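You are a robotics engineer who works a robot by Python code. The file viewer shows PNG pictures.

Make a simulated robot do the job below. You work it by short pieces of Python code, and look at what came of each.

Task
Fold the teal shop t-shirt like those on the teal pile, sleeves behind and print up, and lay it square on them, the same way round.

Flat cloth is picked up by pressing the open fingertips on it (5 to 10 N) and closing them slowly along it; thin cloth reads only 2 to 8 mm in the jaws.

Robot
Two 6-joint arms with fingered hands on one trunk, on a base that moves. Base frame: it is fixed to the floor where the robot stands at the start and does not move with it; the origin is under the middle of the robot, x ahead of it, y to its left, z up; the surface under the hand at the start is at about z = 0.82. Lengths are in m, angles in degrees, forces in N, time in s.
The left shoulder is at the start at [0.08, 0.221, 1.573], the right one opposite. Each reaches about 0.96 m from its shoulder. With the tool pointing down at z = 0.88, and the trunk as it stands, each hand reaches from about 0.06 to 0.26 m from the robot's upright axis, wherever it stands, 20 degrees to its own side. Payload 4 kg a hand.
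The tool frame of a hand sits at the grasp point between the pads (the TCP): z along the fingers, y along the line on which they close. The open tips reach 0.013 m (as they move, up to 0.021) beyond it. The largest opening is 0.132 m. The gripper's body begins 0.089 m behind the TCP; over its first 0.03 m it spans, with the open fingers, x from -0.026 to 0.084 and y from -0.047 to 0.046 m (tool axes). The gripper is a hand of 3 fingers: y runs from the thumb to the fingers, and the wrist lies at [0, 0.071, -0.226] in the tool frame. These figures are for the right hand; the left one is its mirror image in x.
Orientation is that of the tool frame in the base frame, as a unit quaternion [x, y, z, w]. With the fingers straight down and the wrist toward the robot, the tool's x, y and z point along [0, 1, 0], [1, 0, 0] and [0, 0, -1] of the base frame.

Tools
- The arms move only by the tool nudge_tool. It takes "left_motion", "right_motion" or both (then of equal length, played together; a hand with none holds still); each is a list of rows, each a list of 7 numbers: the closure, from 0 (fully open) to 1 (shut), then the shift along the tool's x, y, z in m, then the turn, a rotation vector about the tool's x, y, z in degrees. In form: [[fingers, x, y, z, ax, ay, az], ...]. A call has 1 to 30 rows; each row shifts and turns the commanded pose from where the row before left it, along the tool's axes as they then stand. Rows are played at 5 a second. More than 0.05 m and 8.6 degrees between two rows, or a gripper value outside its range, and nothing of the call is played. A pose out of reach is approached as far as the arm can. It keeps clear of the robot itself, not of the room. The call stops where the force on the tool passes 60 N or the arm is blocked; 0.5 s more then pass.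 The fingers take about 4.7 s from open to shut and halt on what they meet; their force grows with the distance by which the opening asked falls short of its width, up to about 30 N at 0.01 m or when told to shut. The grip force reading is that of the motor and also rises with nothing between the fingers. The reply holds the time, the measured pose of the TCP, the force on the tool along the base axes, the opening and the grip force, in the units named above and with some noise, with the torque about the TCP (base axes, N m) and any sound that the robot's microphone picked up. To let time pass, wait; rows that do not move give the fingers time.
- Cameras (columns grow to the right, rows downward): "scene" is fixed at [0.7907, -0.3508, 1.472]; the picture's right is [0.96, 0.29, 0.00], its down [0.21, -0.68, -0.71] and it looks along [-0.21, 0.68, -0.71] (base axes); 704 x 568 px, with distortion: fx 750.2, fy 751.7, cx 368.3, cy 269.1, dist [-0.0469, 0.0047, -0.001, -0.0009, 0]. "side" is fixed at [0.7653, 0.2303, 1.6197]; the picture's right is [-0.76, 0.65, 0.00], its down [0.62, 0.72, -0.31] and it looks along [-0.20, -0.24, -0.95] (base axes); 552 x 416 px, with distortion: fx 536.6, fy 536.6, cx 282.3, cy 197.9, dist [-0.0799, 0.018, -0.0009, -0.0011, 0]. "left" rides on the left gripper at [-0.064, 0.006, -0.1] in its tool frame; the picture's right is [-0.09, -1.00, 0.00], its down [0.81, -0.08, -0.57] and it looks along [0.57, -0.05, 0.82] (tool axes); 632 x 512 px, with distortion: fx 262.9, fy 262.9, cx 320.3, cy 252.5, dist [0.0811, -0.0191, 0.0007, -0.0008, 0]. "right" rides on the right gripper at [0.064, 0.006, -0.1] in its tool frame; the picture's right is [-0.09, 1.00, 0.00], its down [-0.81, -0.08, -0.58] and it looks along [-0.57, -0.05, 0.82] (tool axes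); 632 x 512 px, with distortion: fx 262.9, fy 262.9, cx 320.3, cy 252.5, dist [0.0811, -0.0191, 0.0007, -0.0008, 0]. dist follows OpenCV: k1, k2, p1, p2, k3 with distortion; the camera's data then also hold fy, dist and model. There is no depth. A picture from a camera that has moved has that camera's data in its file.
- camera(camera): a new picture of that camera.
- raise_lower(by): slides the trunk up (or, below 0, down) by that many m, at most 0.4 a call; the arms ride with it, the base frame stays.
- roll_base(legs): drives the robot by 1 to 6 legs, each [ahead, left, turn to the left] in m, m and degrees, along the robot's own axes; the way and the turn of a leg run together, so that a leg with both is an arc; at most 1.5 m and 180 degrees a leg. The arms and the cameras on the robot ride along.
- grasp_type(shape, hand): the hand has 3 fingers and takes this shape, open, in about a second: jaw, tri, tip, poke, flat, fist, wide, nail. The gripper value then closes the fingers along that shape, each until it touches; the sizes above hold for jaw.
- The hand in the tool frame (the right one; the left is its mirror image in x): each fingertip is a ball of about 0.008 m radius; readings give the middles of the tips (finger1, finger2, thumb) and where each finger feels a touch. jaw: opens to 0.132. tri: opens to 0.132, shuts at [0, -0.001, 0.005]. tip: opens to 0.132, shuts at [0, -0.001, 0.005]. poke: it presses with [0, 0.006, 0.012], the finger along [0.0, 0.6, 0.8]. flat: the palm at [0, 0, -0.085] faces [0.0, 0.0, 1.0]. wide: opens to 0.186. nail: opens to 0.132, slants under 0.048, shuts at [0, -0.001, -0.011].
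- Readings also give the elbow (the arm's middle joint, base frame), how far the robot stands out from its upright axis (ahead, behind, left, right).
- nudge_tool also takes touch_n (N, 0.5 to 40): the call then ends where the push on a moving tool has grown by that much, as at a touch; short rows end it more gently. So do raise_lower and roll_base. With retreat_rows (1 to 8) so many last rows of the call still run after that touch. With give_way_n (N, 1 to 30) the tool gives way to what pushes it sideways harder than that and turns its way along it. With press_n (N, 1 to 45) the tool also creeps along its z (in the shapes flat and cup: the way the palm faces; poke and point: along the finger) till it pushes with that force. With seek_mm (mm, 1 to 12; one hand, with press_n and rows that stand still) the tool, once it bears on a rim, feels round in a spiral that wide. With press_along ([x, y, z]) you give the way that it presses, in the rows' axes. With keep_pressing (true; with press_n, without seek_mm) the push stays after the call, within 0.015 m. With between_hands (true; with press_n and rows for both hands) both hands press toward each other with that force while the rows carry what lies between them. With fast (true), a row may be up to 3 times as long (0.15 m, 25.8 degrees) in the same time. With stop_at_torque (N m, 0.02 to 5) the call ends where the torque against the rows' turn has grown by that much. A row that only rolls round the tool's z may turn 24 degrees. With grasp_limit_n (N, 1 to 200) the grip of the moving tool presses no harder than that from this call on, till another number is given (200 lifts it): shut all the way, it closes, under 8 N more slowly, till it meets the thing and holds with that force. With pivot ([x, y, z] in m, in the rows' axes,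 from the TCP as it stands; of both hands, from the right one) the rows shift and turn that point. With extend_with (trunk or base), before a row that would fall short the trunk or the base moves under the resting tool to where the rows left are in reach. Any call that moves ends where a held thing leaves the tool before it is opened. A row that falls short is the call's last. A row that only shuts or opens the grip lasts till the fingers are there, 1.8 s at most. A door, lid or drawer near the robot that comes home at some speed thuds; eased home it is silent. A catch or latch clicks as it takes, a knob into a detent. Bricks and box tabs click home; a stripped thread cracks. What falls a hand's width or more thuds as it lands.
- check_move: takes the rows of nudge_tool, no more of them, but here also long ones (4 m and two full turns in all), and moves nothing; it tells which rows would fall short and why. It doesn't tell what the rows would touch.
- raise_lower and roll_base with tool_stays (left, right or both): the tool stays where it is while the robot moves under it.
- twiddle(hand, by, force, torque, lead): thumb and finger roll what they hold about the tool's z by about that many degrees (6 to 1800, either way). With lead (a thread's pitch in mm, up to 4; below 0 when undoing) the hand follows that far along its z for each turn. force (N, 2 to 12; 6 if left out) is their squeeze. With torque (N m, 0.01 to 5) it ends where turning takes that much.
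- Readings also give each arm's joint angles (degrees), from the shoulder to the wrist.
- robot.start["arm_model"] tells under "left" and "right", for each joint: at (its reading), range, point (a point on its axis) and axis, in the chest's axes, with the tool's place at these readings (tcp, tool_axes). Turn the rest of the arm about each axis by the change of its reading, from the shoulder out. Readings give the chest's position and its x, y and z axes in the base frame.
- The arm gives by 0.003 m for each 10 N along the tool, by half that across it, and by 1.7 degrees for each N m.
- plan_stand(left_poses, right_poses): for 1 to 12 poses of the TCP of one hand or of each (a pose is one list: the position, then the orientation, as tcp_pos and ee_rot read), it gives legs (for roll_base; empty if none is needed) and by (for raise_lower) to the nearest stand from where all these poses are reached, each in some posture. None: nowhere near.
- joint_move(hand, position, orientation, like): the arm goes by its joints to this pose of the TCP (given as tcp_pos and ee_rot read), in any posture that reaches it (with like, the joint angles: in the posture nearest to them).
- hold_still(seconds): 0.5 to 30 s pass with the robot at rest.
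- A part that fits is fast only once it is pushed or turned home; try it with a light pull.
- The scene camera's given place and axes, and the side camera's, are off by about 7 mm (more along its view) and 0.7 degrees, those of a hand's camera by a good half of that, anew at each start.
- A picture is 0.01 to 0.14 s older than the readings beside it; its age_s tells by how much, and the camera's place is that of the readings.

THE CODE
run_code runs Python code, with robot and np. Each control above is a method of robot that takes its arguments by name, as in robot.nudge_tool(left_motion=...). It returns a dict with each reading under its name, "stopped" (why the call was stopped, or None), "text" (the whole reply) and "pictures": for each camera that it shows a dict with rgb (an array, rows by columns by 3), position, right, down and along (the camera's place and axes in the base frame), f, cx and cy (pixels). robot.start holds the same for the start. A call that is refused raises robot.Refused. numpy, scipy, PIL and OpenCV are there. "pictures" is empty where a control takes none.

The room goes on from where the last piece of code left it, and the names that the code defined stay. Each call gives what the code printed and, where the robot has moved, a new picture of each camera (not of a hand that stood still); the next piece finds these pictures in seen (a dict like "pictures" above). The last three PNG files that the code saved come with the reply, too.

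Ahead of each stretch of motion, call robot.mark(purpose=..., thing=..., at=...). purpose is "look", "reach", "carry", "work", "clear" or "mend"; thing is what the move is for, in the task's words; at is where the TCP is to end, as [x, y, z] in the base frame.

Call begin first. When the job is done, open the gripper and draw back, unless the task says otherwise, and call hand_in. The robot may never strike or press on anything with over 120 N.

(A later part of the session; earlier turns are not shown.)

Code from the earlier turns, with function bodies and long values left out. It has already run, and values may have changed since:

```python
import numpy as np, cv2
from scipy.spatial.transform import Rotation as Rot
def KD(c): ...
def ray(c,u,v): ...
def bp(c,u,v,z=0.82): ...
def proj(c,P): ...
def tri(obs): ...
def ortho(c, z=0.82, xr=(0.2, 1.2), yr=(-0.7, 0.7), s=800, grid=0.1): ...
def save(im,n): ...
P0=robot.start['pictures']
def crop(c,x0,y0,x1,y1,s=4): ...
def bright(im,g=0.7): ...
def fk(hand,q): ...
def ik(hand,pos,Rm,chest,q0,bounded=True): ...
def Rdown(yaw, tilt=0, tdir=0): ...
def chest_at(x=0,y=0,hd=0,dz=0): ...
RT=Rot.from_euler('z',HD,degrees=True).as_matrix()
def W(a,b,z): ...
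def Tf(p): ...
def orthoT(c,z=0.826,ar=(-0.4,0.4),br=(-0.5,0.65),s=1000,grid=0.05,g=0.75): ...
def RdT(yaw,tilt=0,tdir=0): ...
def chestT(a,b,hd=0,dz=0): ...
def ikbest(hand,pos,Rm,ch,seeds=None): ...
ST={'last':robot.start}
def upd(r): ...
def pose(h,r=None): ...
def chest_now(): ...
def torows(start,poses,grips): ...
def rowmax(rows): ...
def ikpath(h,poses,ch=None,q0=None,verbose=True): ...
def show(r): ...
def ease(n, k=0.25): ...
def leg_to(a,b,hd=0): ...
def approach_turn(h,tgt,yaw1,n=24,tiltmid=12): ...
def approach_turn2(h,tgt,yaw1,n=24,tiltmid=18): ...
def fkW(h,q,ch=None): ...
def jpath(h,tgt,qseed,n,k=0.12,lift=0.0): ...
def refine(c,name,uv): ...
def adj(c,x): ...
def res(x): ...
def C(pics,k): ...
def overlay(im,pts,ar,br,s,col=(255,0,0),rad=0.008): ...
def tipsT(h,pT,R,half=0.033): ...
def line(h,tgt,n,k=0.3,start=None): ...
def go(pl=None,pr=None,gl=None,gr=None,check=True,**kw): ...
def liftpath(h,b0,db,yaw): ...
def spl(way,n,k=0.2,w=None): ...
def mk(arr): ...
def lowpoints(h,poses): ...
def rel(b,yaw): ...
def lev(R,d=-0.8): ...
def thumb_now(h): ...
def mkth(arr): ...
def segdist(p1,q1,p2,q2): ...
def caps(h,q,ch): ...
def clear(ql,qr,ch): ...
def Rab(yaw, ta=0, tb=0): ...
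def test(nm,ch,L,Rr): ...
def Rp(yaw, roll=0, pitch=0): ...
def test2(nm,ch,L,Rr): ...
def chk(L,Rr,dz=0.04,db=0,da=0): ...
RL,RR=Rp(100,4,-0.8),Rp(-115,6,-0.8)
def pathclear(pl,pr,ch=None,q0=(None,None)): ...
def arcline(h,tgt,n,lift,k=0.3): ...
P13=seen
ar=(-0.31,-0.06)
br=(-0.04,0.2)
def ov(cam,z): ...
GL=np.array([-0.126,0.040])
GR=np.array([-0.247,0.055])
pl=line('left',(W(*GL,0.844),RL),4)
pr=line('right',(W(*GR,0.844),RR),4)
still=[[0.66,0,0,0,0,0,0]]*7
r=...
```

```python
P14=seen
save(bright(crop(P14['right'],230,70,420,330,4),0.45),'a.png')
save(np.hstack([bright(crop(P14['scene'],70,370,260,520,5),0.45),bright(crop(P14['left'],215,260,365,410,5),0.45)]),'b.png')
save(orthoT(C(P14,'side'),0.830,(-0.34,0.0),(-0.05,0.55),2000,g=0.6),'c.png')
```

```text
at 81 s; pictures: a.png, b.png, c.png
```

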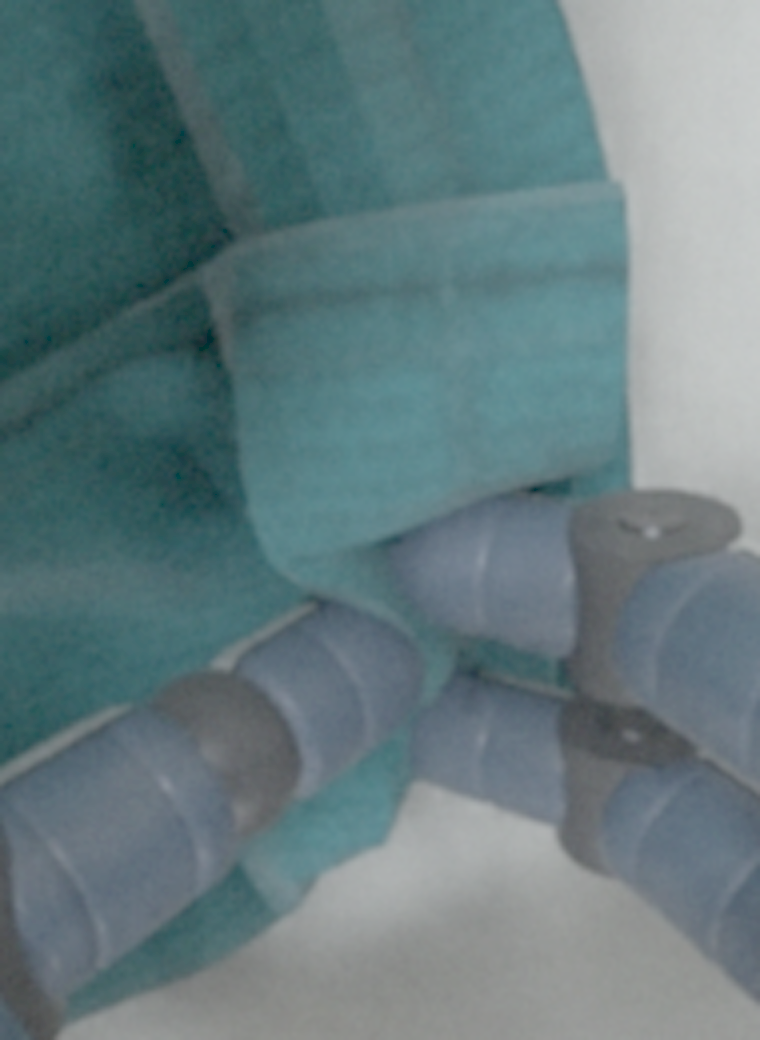

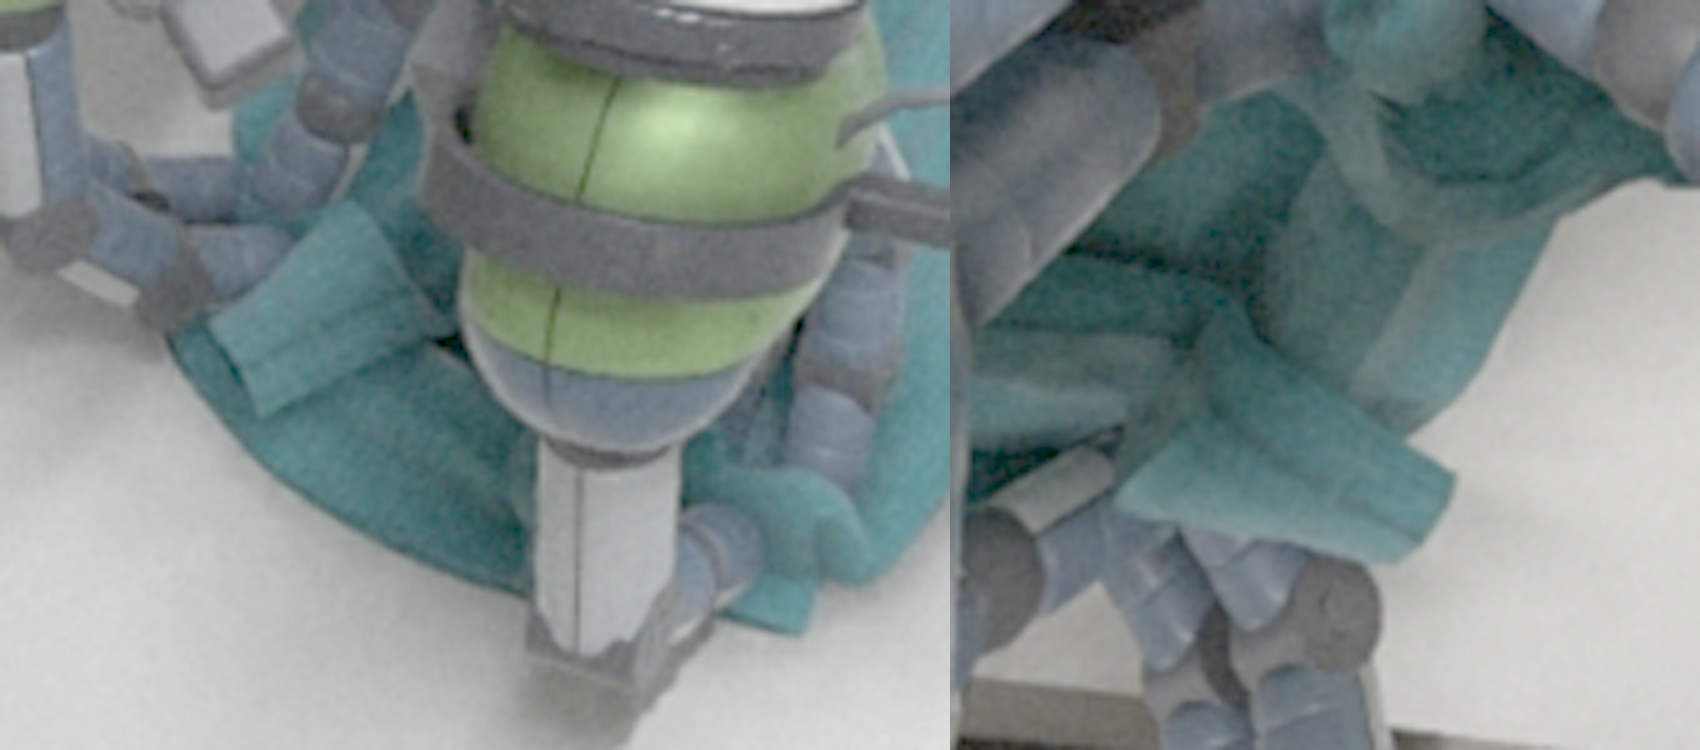

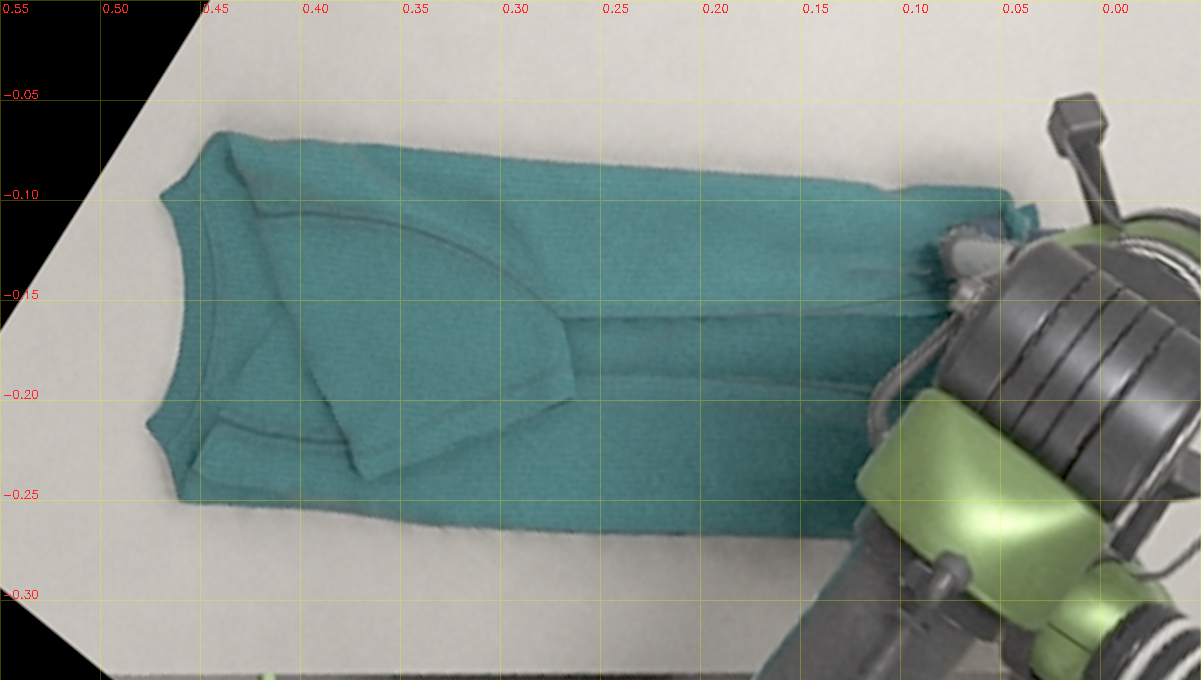

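```python
def Rq(yaw,roll,tb):
    return RT@Rot.from_rotvec([np.radians(tb),0,0]).as_matrix()@RT.T@Rp(yaw,roll)
print((RT.T@Rq(100,0,-20))[:,2])
def mkq(arr): return [(W(*v[:3]),Rq(*v[3:])) for v in arr]
wl=[(-0.1266,0.040,0.8355,100,4,0),(-0.124,0.054,0.885,100,4,-2),(-0.118,0.105,0.945,99,3,-6),(-0.108,0.215,0.975,98,2,-15),(-0.100,0.315,0.945,97,1,-24),(-0.096,0.375,0.892,96,0,-29),(-0.095,0.391,0.868,96,0,-30)]
wr=[(-0.246,0.0545,0.8358,-115.5,6,0),(-0.247,0.068,0.885,-115,6,-1),(-0.245,0.118,0.945,-114,7,-3),(-0.240,0.226,0.975,-112,8,-7),(-0.233,0.325,0.945,-110,8,-10),(-0.229,0.385,0.892,-110,8,-12),(-0.228,0.401,0.866,-110,8,-13)]
w=np.linalg.norm(np.diff(np.array(wl)[:,:3],axis=0),axis=1)
PL=mkq(spl(wl,28,0.2,w)); PR=mkq(spl(wr,28,0.2,w))
ql,qr=pathclear(PL,PR)
for i in range(0,28,3): print(i,Tf(PL[i][0]),clear(ql[i],qr[i],chest_now())[:3])
c=robot.check_move(left_motion=torows(pose('left'),PL,1),right_motion=torows(pose('right'),PR,1)); print(c['text'])
```

```text
[ 0.     -0.342  -0.9397]
left err max 0.0 at 27 qmin [-36.  19.   0.  58.  32. -99.  94.] qmax [ 13.  34.   0.  95.  70. -66. 134.] dqmax [3. 1. 0. 4. 3. 3. 4.]
right err max 0.0 at 27 qmin [-51. -12.   0.  87.  -0. -97. 114.] qmax [  2.  19.   0. 131.  34. -76. 156.] dqmax [4. 2. 0. 4. 2. 3. 3.]
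   least clearance (np.float64(0.013), 'palm', 'cam') row 0 wall 0.422
0 [-0.1264  0.0406  0.8402] (np.float64(0.013), 'palm', 'cam')
3 [-0.1247  0.0495  0.8738] (np.float64(0.016), 'palm', 'cam')
6 [-0.1209  0.0787  0.923 ] (np.float64(0.018), 'palm', 'cam')
9 [-0.1161  0.1236  0.9538] (np.float64(0.021), 'palm', 'cam')
12 [-0.111   0.1802  0.9713] (np.float64(0.025), 'palm', 'cam')
15 [-0.1061  0.2372  0.973 ] (np.float64(0.027), 'palm', 'cam')
18 [-0.1016  0.2932  0.9551] (np.float64(0.028), 'palm', 'cam')
21 [-0.0982  0.3415  0.9269] (np.float64(0.023), 'fore', 'palm')
24 [-0.0958  0.378   0.8883] (np.float64(0.02), 'fore', 'palm')
27 [-0.095  0.391  0.868] (np.float64(0.019), 'fore', 'neck')
every row is in reach
left fingertips at the last pose, as now bent (base frame): [[0.653, 0.299, 0.855], [0.629, 0.301, 0.857], [0.64, 0.284, 0.868]]
right fingertips at the last pose, as now bent (base frame): [[0.516, 0.312, 0.863], [0.495, 0.323, 0.857], [0.511, 0.329, 0.86]]
at 81 s; pictures: scene, side
```

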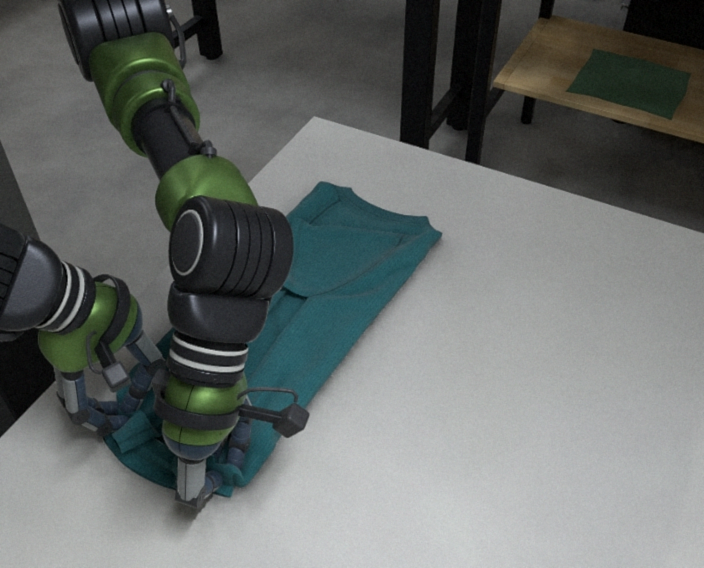

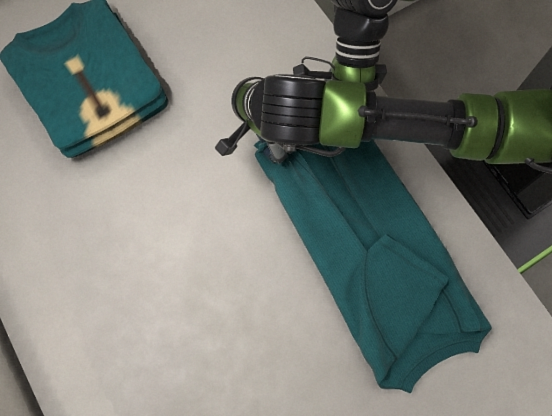

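```python
robot.mark(purpose='work',thing='teal t-shirt: fold the hem half up to the shoulders',at=[float(x) for x in W(-0.095,0.391,0.868)])
r=go(PL[:15],PR[:15],1,1)
```

```text
t 85.3 stopped None
  left T [-0.1062  0.2182  0.9705] z-axis [-0.05 -0.27 -0.96] yaw 98.2 F [-0.3, 1.9, -1.2] w 0.0153 g 30.2 q [-12.8, 21.9, 0.0, 95.2, 51.9, -93.1, 126.8]
     tips [[-0.0121, 0.01, 0.002], [0.0115, 0.0111, 0.0032], [-0.0003, -0.0096, 0.0014]]
  right T [-0.2398  0.2312  0.9717] z-axis [ 0.13 -0.17 -0.98] yaw -111.8 F [0.1, -0.3, 0.2] w 0.0078 g 29.9 q [-33.0, 4.0, 0.0, 125.8, 11.6, -96.6, 145.3]
     tips [[0.0121, 0.0079, 0.0026], [-0.012, 0.0062, 0.0033], [0.0002, -0.0049, -0.0004]]
  base [-0.6715  0.2317] 0.10000000000000142 chest z 1.3824
at 85 s; pictures: scene, right, left, side
```

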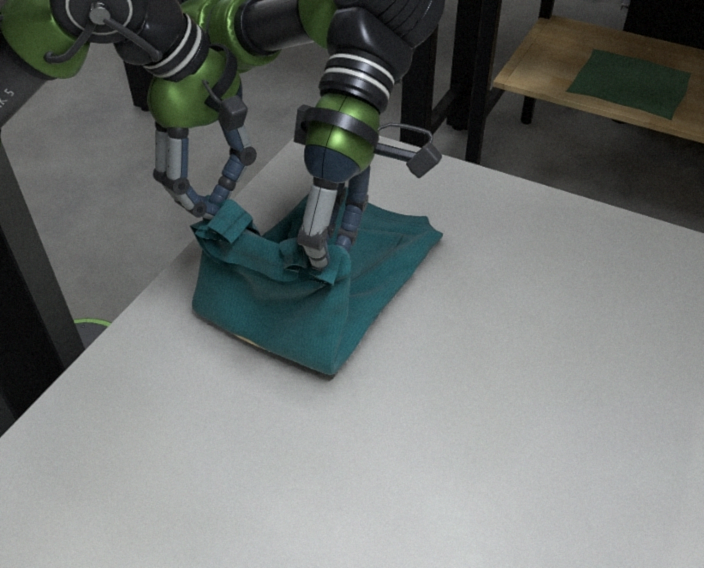

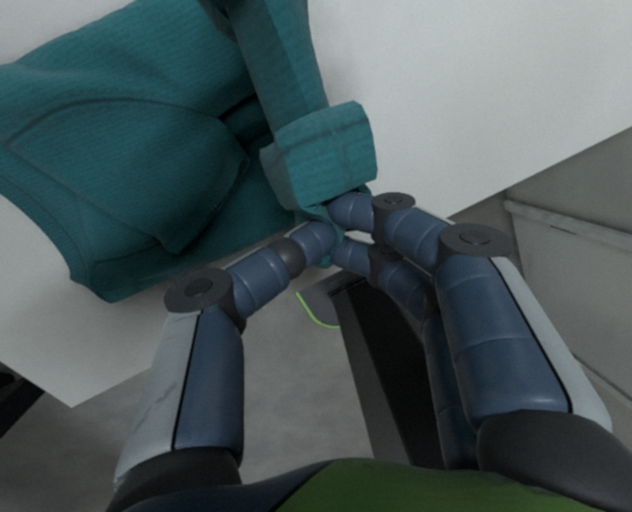

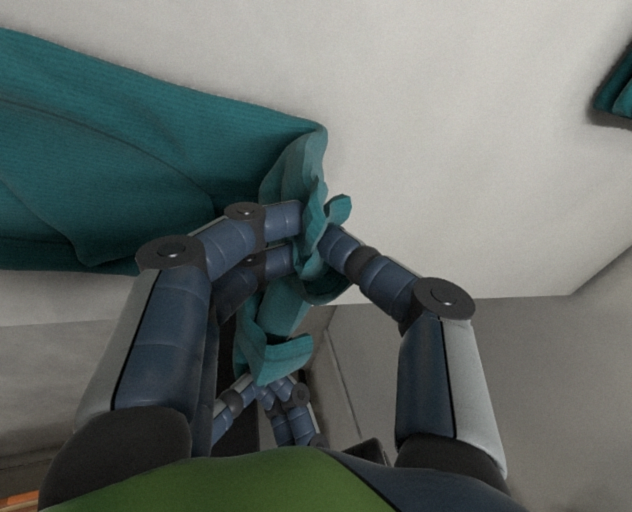

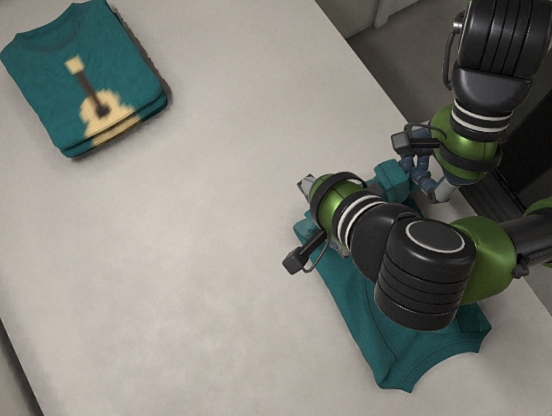

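```python
P15=seen
save(bright(crop(P15['scene'],170,170,400,390,4),0.55),'a.png')
off=lambda k,d: RT@np.array([d*min(1,(k+1)/6),0,0])
pl=[(p+off(k,0.002),R) for k,(p,R) in enumerate(PL[15:])]; pr=[(p+off(k,-0.006),R) for k,(p,R) in enumerate(PR[15:])]
pathclear(pl,pr)
r=go(pl,pr,1,1)
```

```text
left err max 0.0 at 12 qmin [-10.  19.   0.  74.  55. -99.  94.] qmax [ 12.  21.   0.  95.  70. -94. 125.] dqmax [3. 1. 0. 3. 3. 1. 4.]
right err max 0.0 at 12 qmin [-51.   6.   0.  88.  -1. -96. 146.] qmax [-35.  18.   0. 123.  10. -76. 156.] dqmax [2. 1. 0. 4. 1. 3. 1.]
   least clearance (np.float64(0.017), 'fore', 'neck') row 11 wall 0.436
t 89.0 stopped None
  left T [-0.0925  0.3915  0.8679] z-axis [ 0.01 -0.5  -0.87] yaw 96.7 F [0.3, 2.7, -0.8] w 0.015 g 30.1 q [12.5, 18.8, 0.0, 76.0, 70.3, -99.2, 94.2]
     tips [[-0.0121, 0.01, 0.002], [0.0121, 0.0101, 0.0033], [-0.0003, -0.0096, 0.0014]]
  right T [-0.2344  0.4002  0.8645] z-axis [ 0.13 -0.27 -0.95] yaw -110.3 F [0.2, -0.2, 1.0] w 0.0078 g 29.9 q [-51.6, 17.4, 0.0, 88.9, -1.0, -76.7, 156.3]
     tips [[0.0121, 0.0079, 0.0026], [-0.012, 0.0062, 0.0033], [0.0002, -0.0049, -0.0004]]
  base [-0.6715  0.2317] 0.10000000000000142 chest z 1.3824
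at 89 s; pictures: scene, right, left, side, a.png
```

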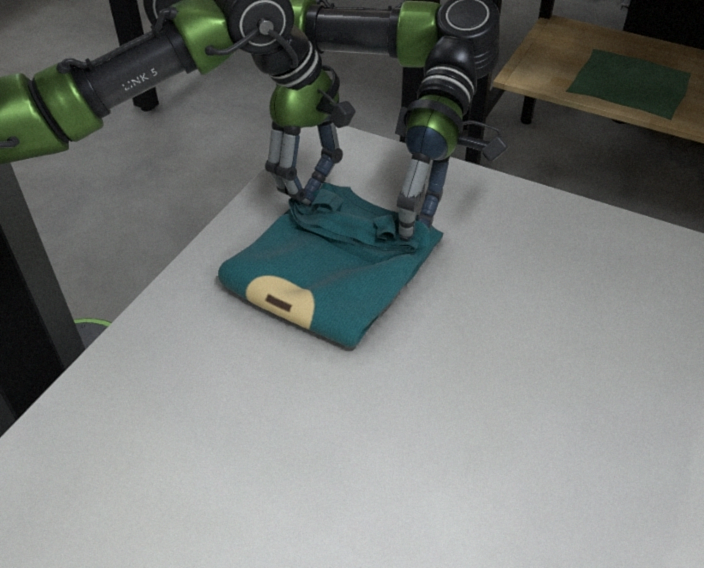

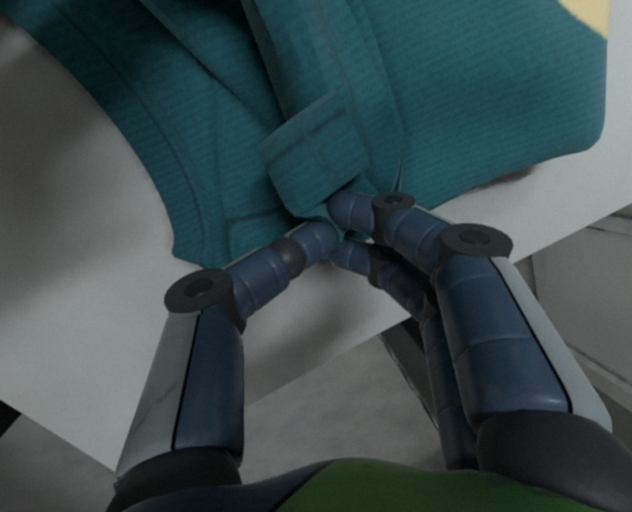

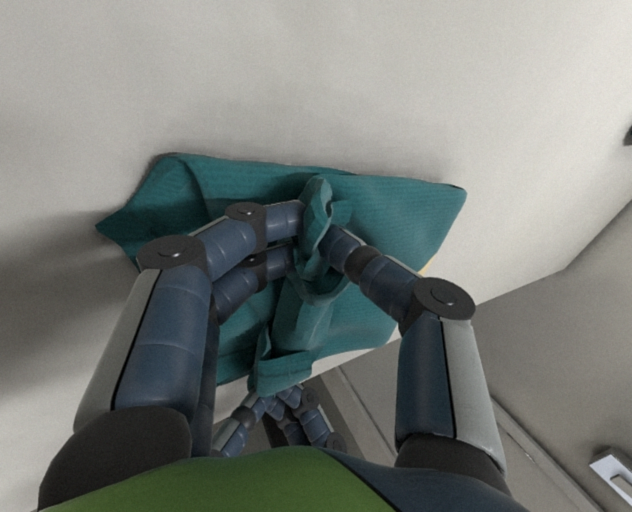

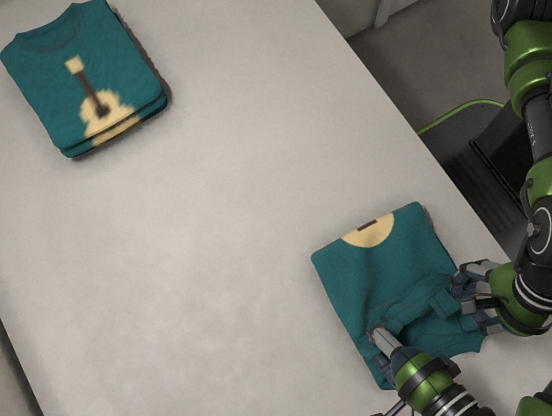

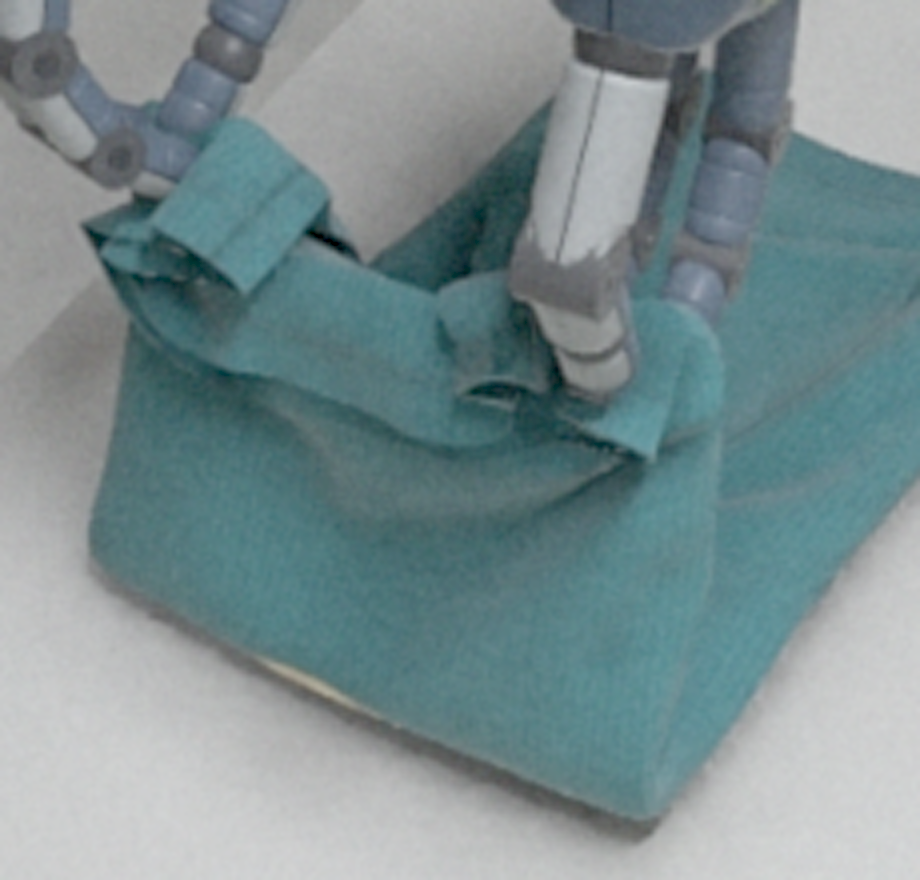

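```python
P16=seen
save(np.hstack([orthoT(C(P16,'side'),0.838,(-0.31,-0.02),(0.18,0.52),2400,g=0.6),orthoT(C(P16,'scene'),0.838,(-0.31,-0.02),(0.18,0.52),2400,g=0.6)]),'a.png')
save(bright(crop(P16['scene'],205,165,455,365,5),0.55),'b.png')
sd,sc=C(P16,'side'),C(P16,'scene')
print('bridge',tri([(sd,367,224.5),(sc,279,303)]),Tf(tri([(sd,367,224.5),(sc,279,303)])[0]))
# pile, from calibrated views
r0=C(P0,'right'); 
for n,a,b in [('hole',(515/5-0.4,10+505/5-0.4),(290+575/5-0.4,200+308/5-0.4)),('head',(372/5-0.4,10+280/5-0.4),(290+493/5-0.4,200+598/5-0.4)),('colF',(85/5-0.4,10+120/5-0.4),(290+598/5-0.4,200+833/5-0.4))]:
    X,e=tri([(sd,*a),(r0,*b)]); print(n,Tf(X),np.round(e,4))
save(np.hstack([orthoT(r0,0.866,(-0.06,0.23),(-0.39,-0.05),2400),orthoT(sd,0.866,(-0.06,0.23),(-0.39,-0.05),2400)]),'c.png')
```

```text
bridge (array([0.5339, 0.1551, 0.8448]), [np.float64(0.0011395395467896985), np.float64(0.001139539546789504)]) [-0.177   0.2386  0.8448]
hole [ 0.0764 -0.1196  0.8779] [0.0002 0.0002]
head [ 0.0816 -0.222   0.8734] [0.0008 0.0008]
colF [ 0.1399 -0.3333  0.8706] [0.0003 0.0003]
at 89 s; pictures: a.png, b.png, c.png
```

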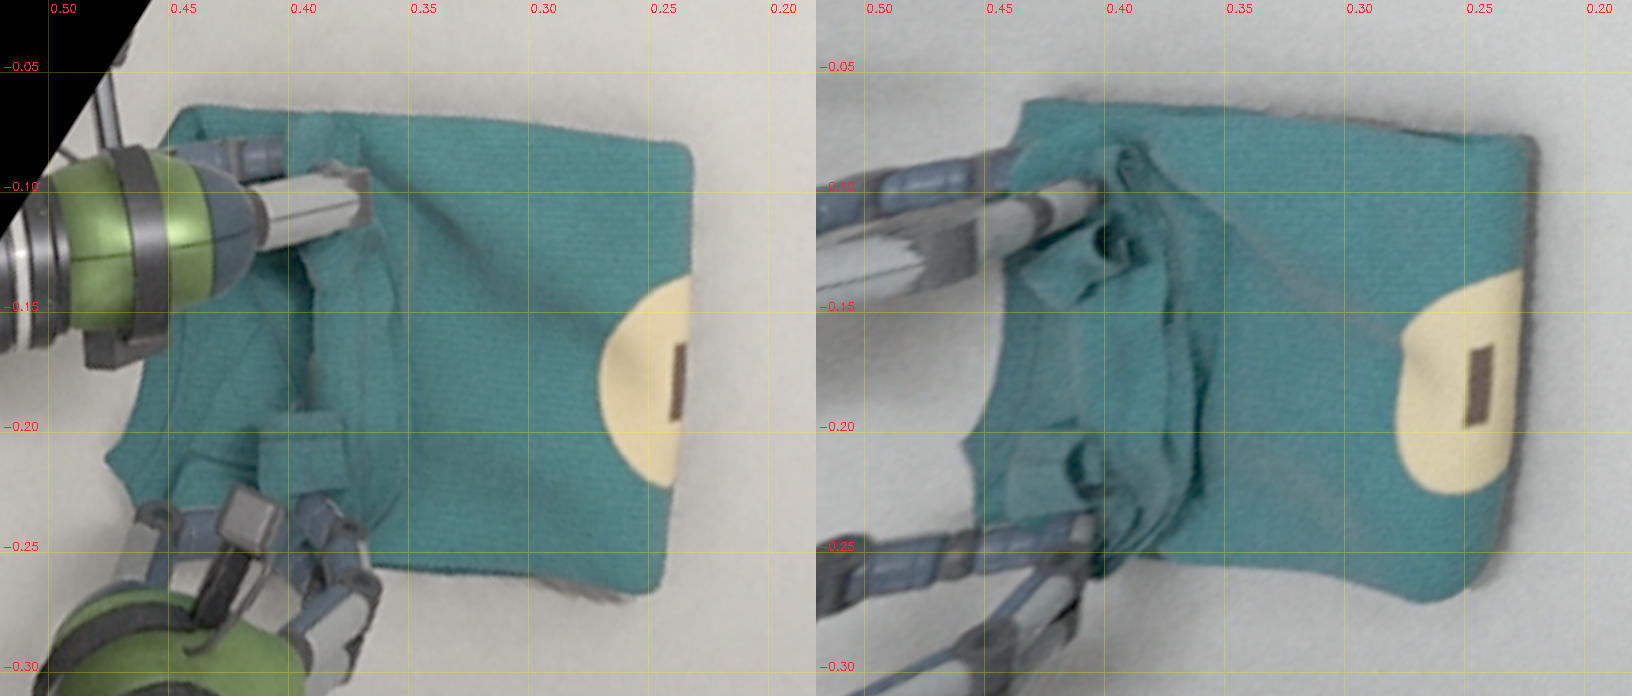

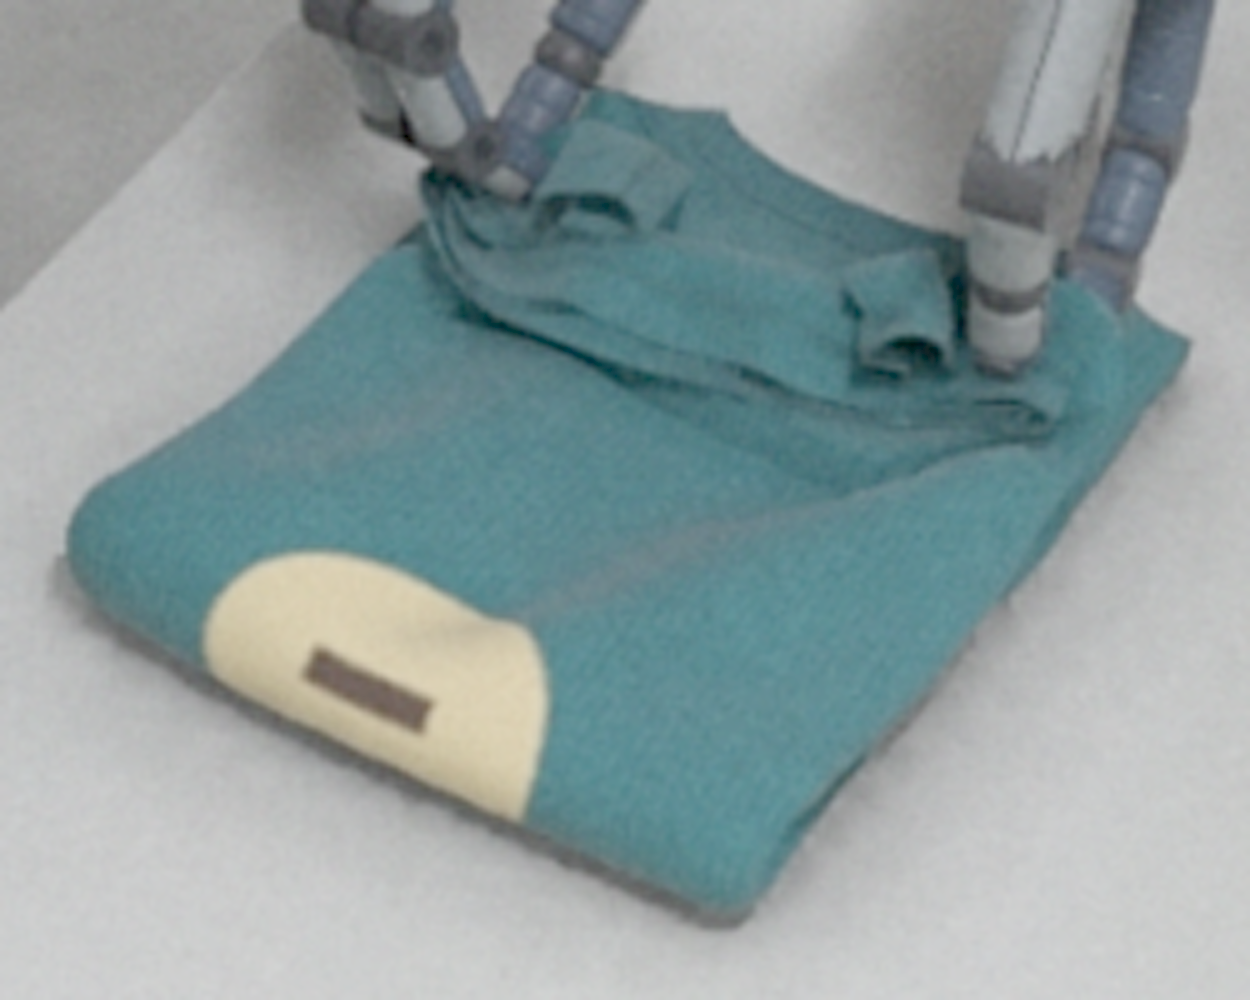

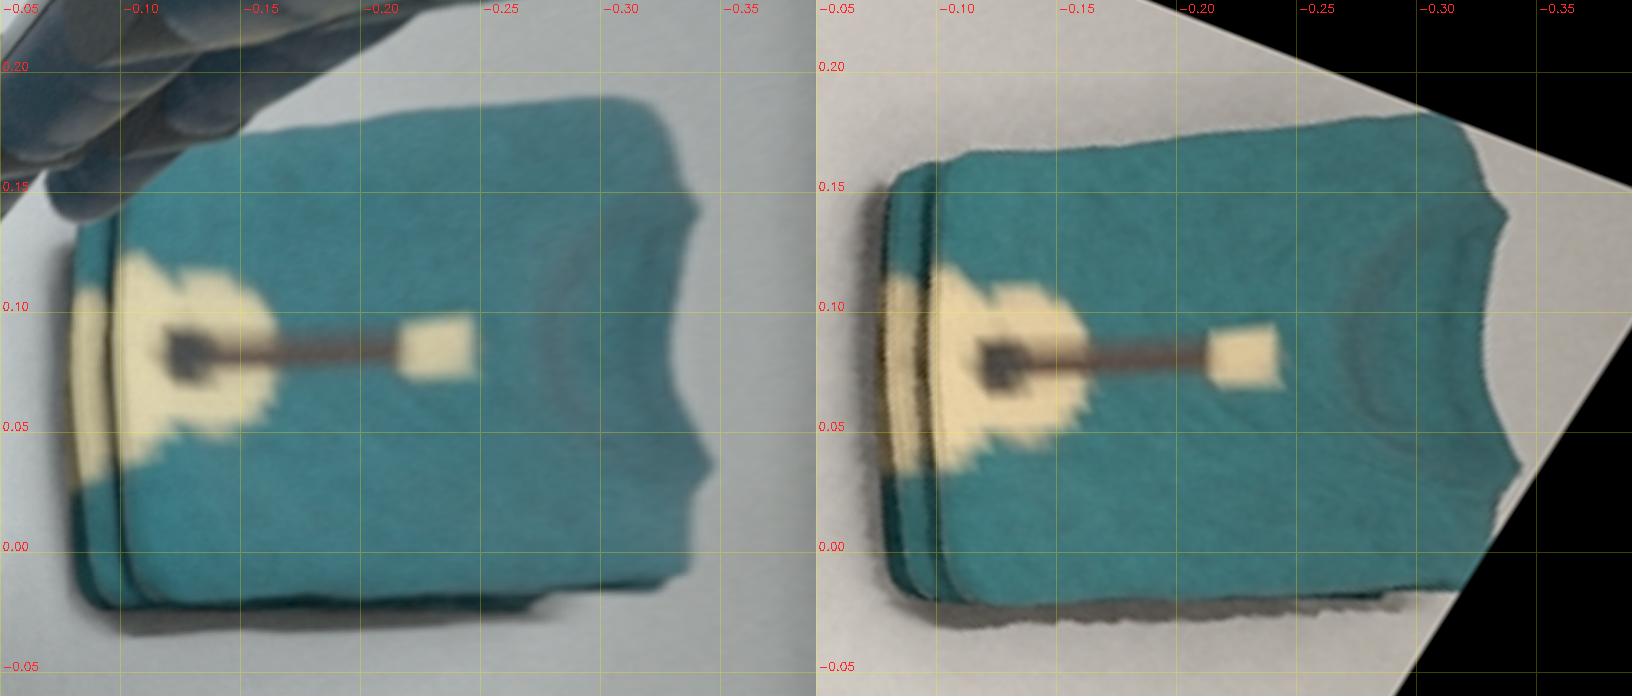

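```python
robot.mark(purpose='clear',thing='teal t-shirt: let go of the hem',at=[float(x) for x in W(-0.097,0.390,0.869)])
pl=line('left',(W(-0.097,0.390,0.869),Rq(96,0,-10)),8,0.2); pr=line('right',(W(-0.231,0.398,0.870),Rq(-106,6,10)),8,0.2)
pathclear(pl,pr)
ch=chest_now()
for db in (0.04,0.075):
    test2('stroke',ch,((-0.094,0.39+db,0.86),Rq(96,0,-12)),((-0.226,0.398+db,0.86),Rq(-106,6,12)))
g=[0.88,0.84,0.8,0.76,0.72,0.68,0.66,0.66]
r=go(pl,pr,g,g)
```

```text
left err max 0.0 at 0 qmin [  5.  18.   0.  75.  51. -99.  94.] qmax [ 12.  19.   0.  85.  69. -98. 102.] dqmax [1. 0. 0. 2. 3. 0. 1.]
right err max 0.0 at 7 qmin [-51.   8.   0.  89.   1. -76. 145.] qmax [-41.  17.   0.  99.  25. -63. 155.] dqmax [2. 2. 0. 2. 4. 2. 2.]
   least clearance (np.float64(0.02), 'fore', 'neck') row 0 wall 0.438
stroke         [  10.   19.   81.   53. -101.   97.] 0 [-44.  12.  92.  25. -58. 145.] 0 (np.float64(0.033), 'palm', 'cam', 'wall', np.float64(0.438)) zL [-0.   -0.21 -0.98] zR [ 0.1   0.18 -0.98]
stroke         [  14.   20.   80.   53. -103.   94.] 0 [-47.  16.  86.  23. -55. 148.] 0 (np.float64(0.031), 'fore', 'palm', 'wall', np.float64(0.438)) zL [-0.   -0.21 -0.98] zR [ 0.1   0.18 -0.98]
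t 91.4 stopped None
  left T [-0.0971  0.389   0.8698] z-axis [-0.   -0.18 -0.98] yaw 96.0 F [0.3, 2.2, -1.0] w 0.0447 g 0.0 q [4.9, 17.2, 0.0, 86.6, 51.2, -99.0, 102.0]
     tips [[-0.012, 0.0298, 0.0052], [0.0123, 0.0307, 0.0051], [-0.0005, -0.0312, 0.0041]]
  right T [-0.2312  0.398   0.8704] z-axis [ 0.1   0.14 -0.98] yaw -106.3 F [-0.3, 0.9, -0.3] w 0.045 g 0.1 q [-41.9, 7.7, 0.0, 99.7, 24.0, -63.4, 145.1]
     tips [[0.012, 0.0302, 0.0055], [-0.0123, 0.0305, 0.0051], [-0.0001, -0.0307, 0.0036]]
  base [-0.6715  0.2317] 0.10000000000000142 chest z 1.3824
at 91 s; pictures: scene, right, left, side
```

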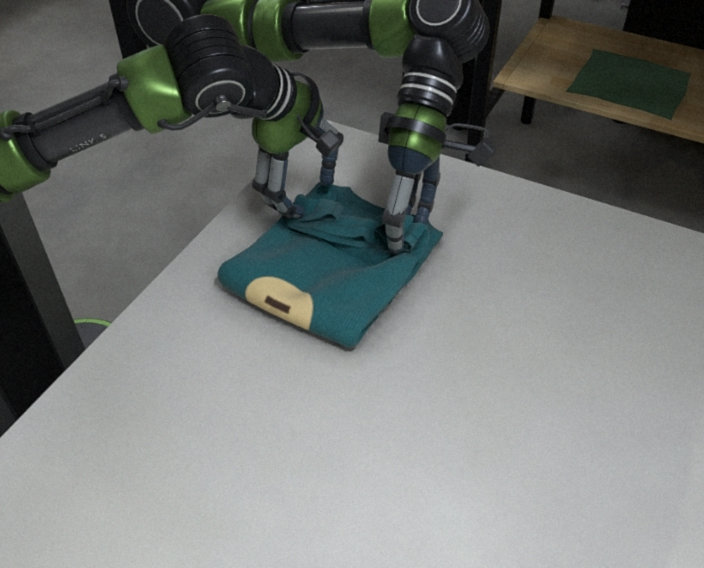

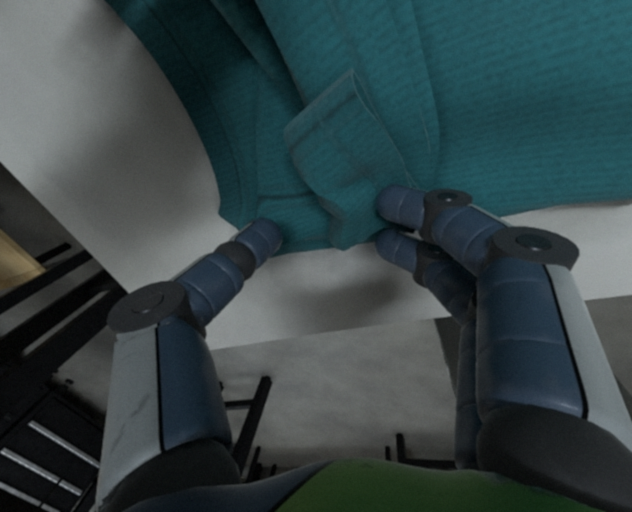

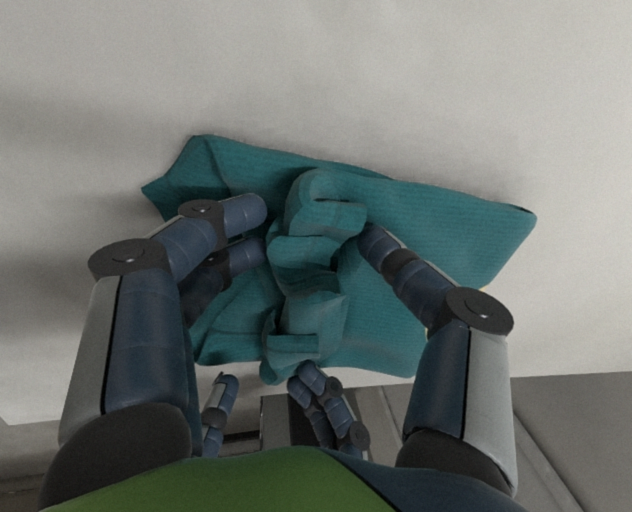

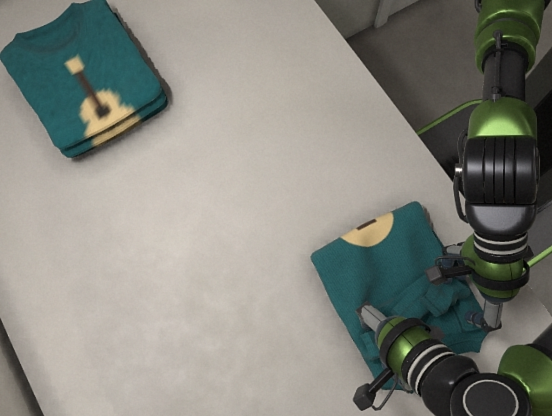

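```python
P17=seen
def tipsnow(h):
    p,R=pose(h); return np.array([Tf(p+R@np.array(t)) for t in ST['last'][h+'_fingertips']])
print(tipsnow('left'));print(tipsnow('right'))
save(bright(crop(P17['scene'],260,165,455,285,6),0.5),'a.png')
save(np.hstack([bright(crop(P17['left'],235,150,415,400,4),0.5),bright(crop(P17['right'],260,20,460,270,4),0.5)]),'b.png')
ar=(-0.29,-0.04);br=(0.3,0.5)
save(np.hstack([orthoT(C(P17,k),0.85,ar,br,2400,g=0.5) for k in ['left','right','side','scene']]),'c.png')
```

```text
[[-0.0883  0.4184  0.8591]
 [-0.1125  0.4169  0.8596]
 [-0.0935  0.3578  0.8713]]
[[-0.2275  0.3667  0.8606]
 [-0.2508  0.3734  0.8596]
 [-0.2224  0.4276  0.8719]]
at 91 s; pictures: a.png, b.png, c.png
```

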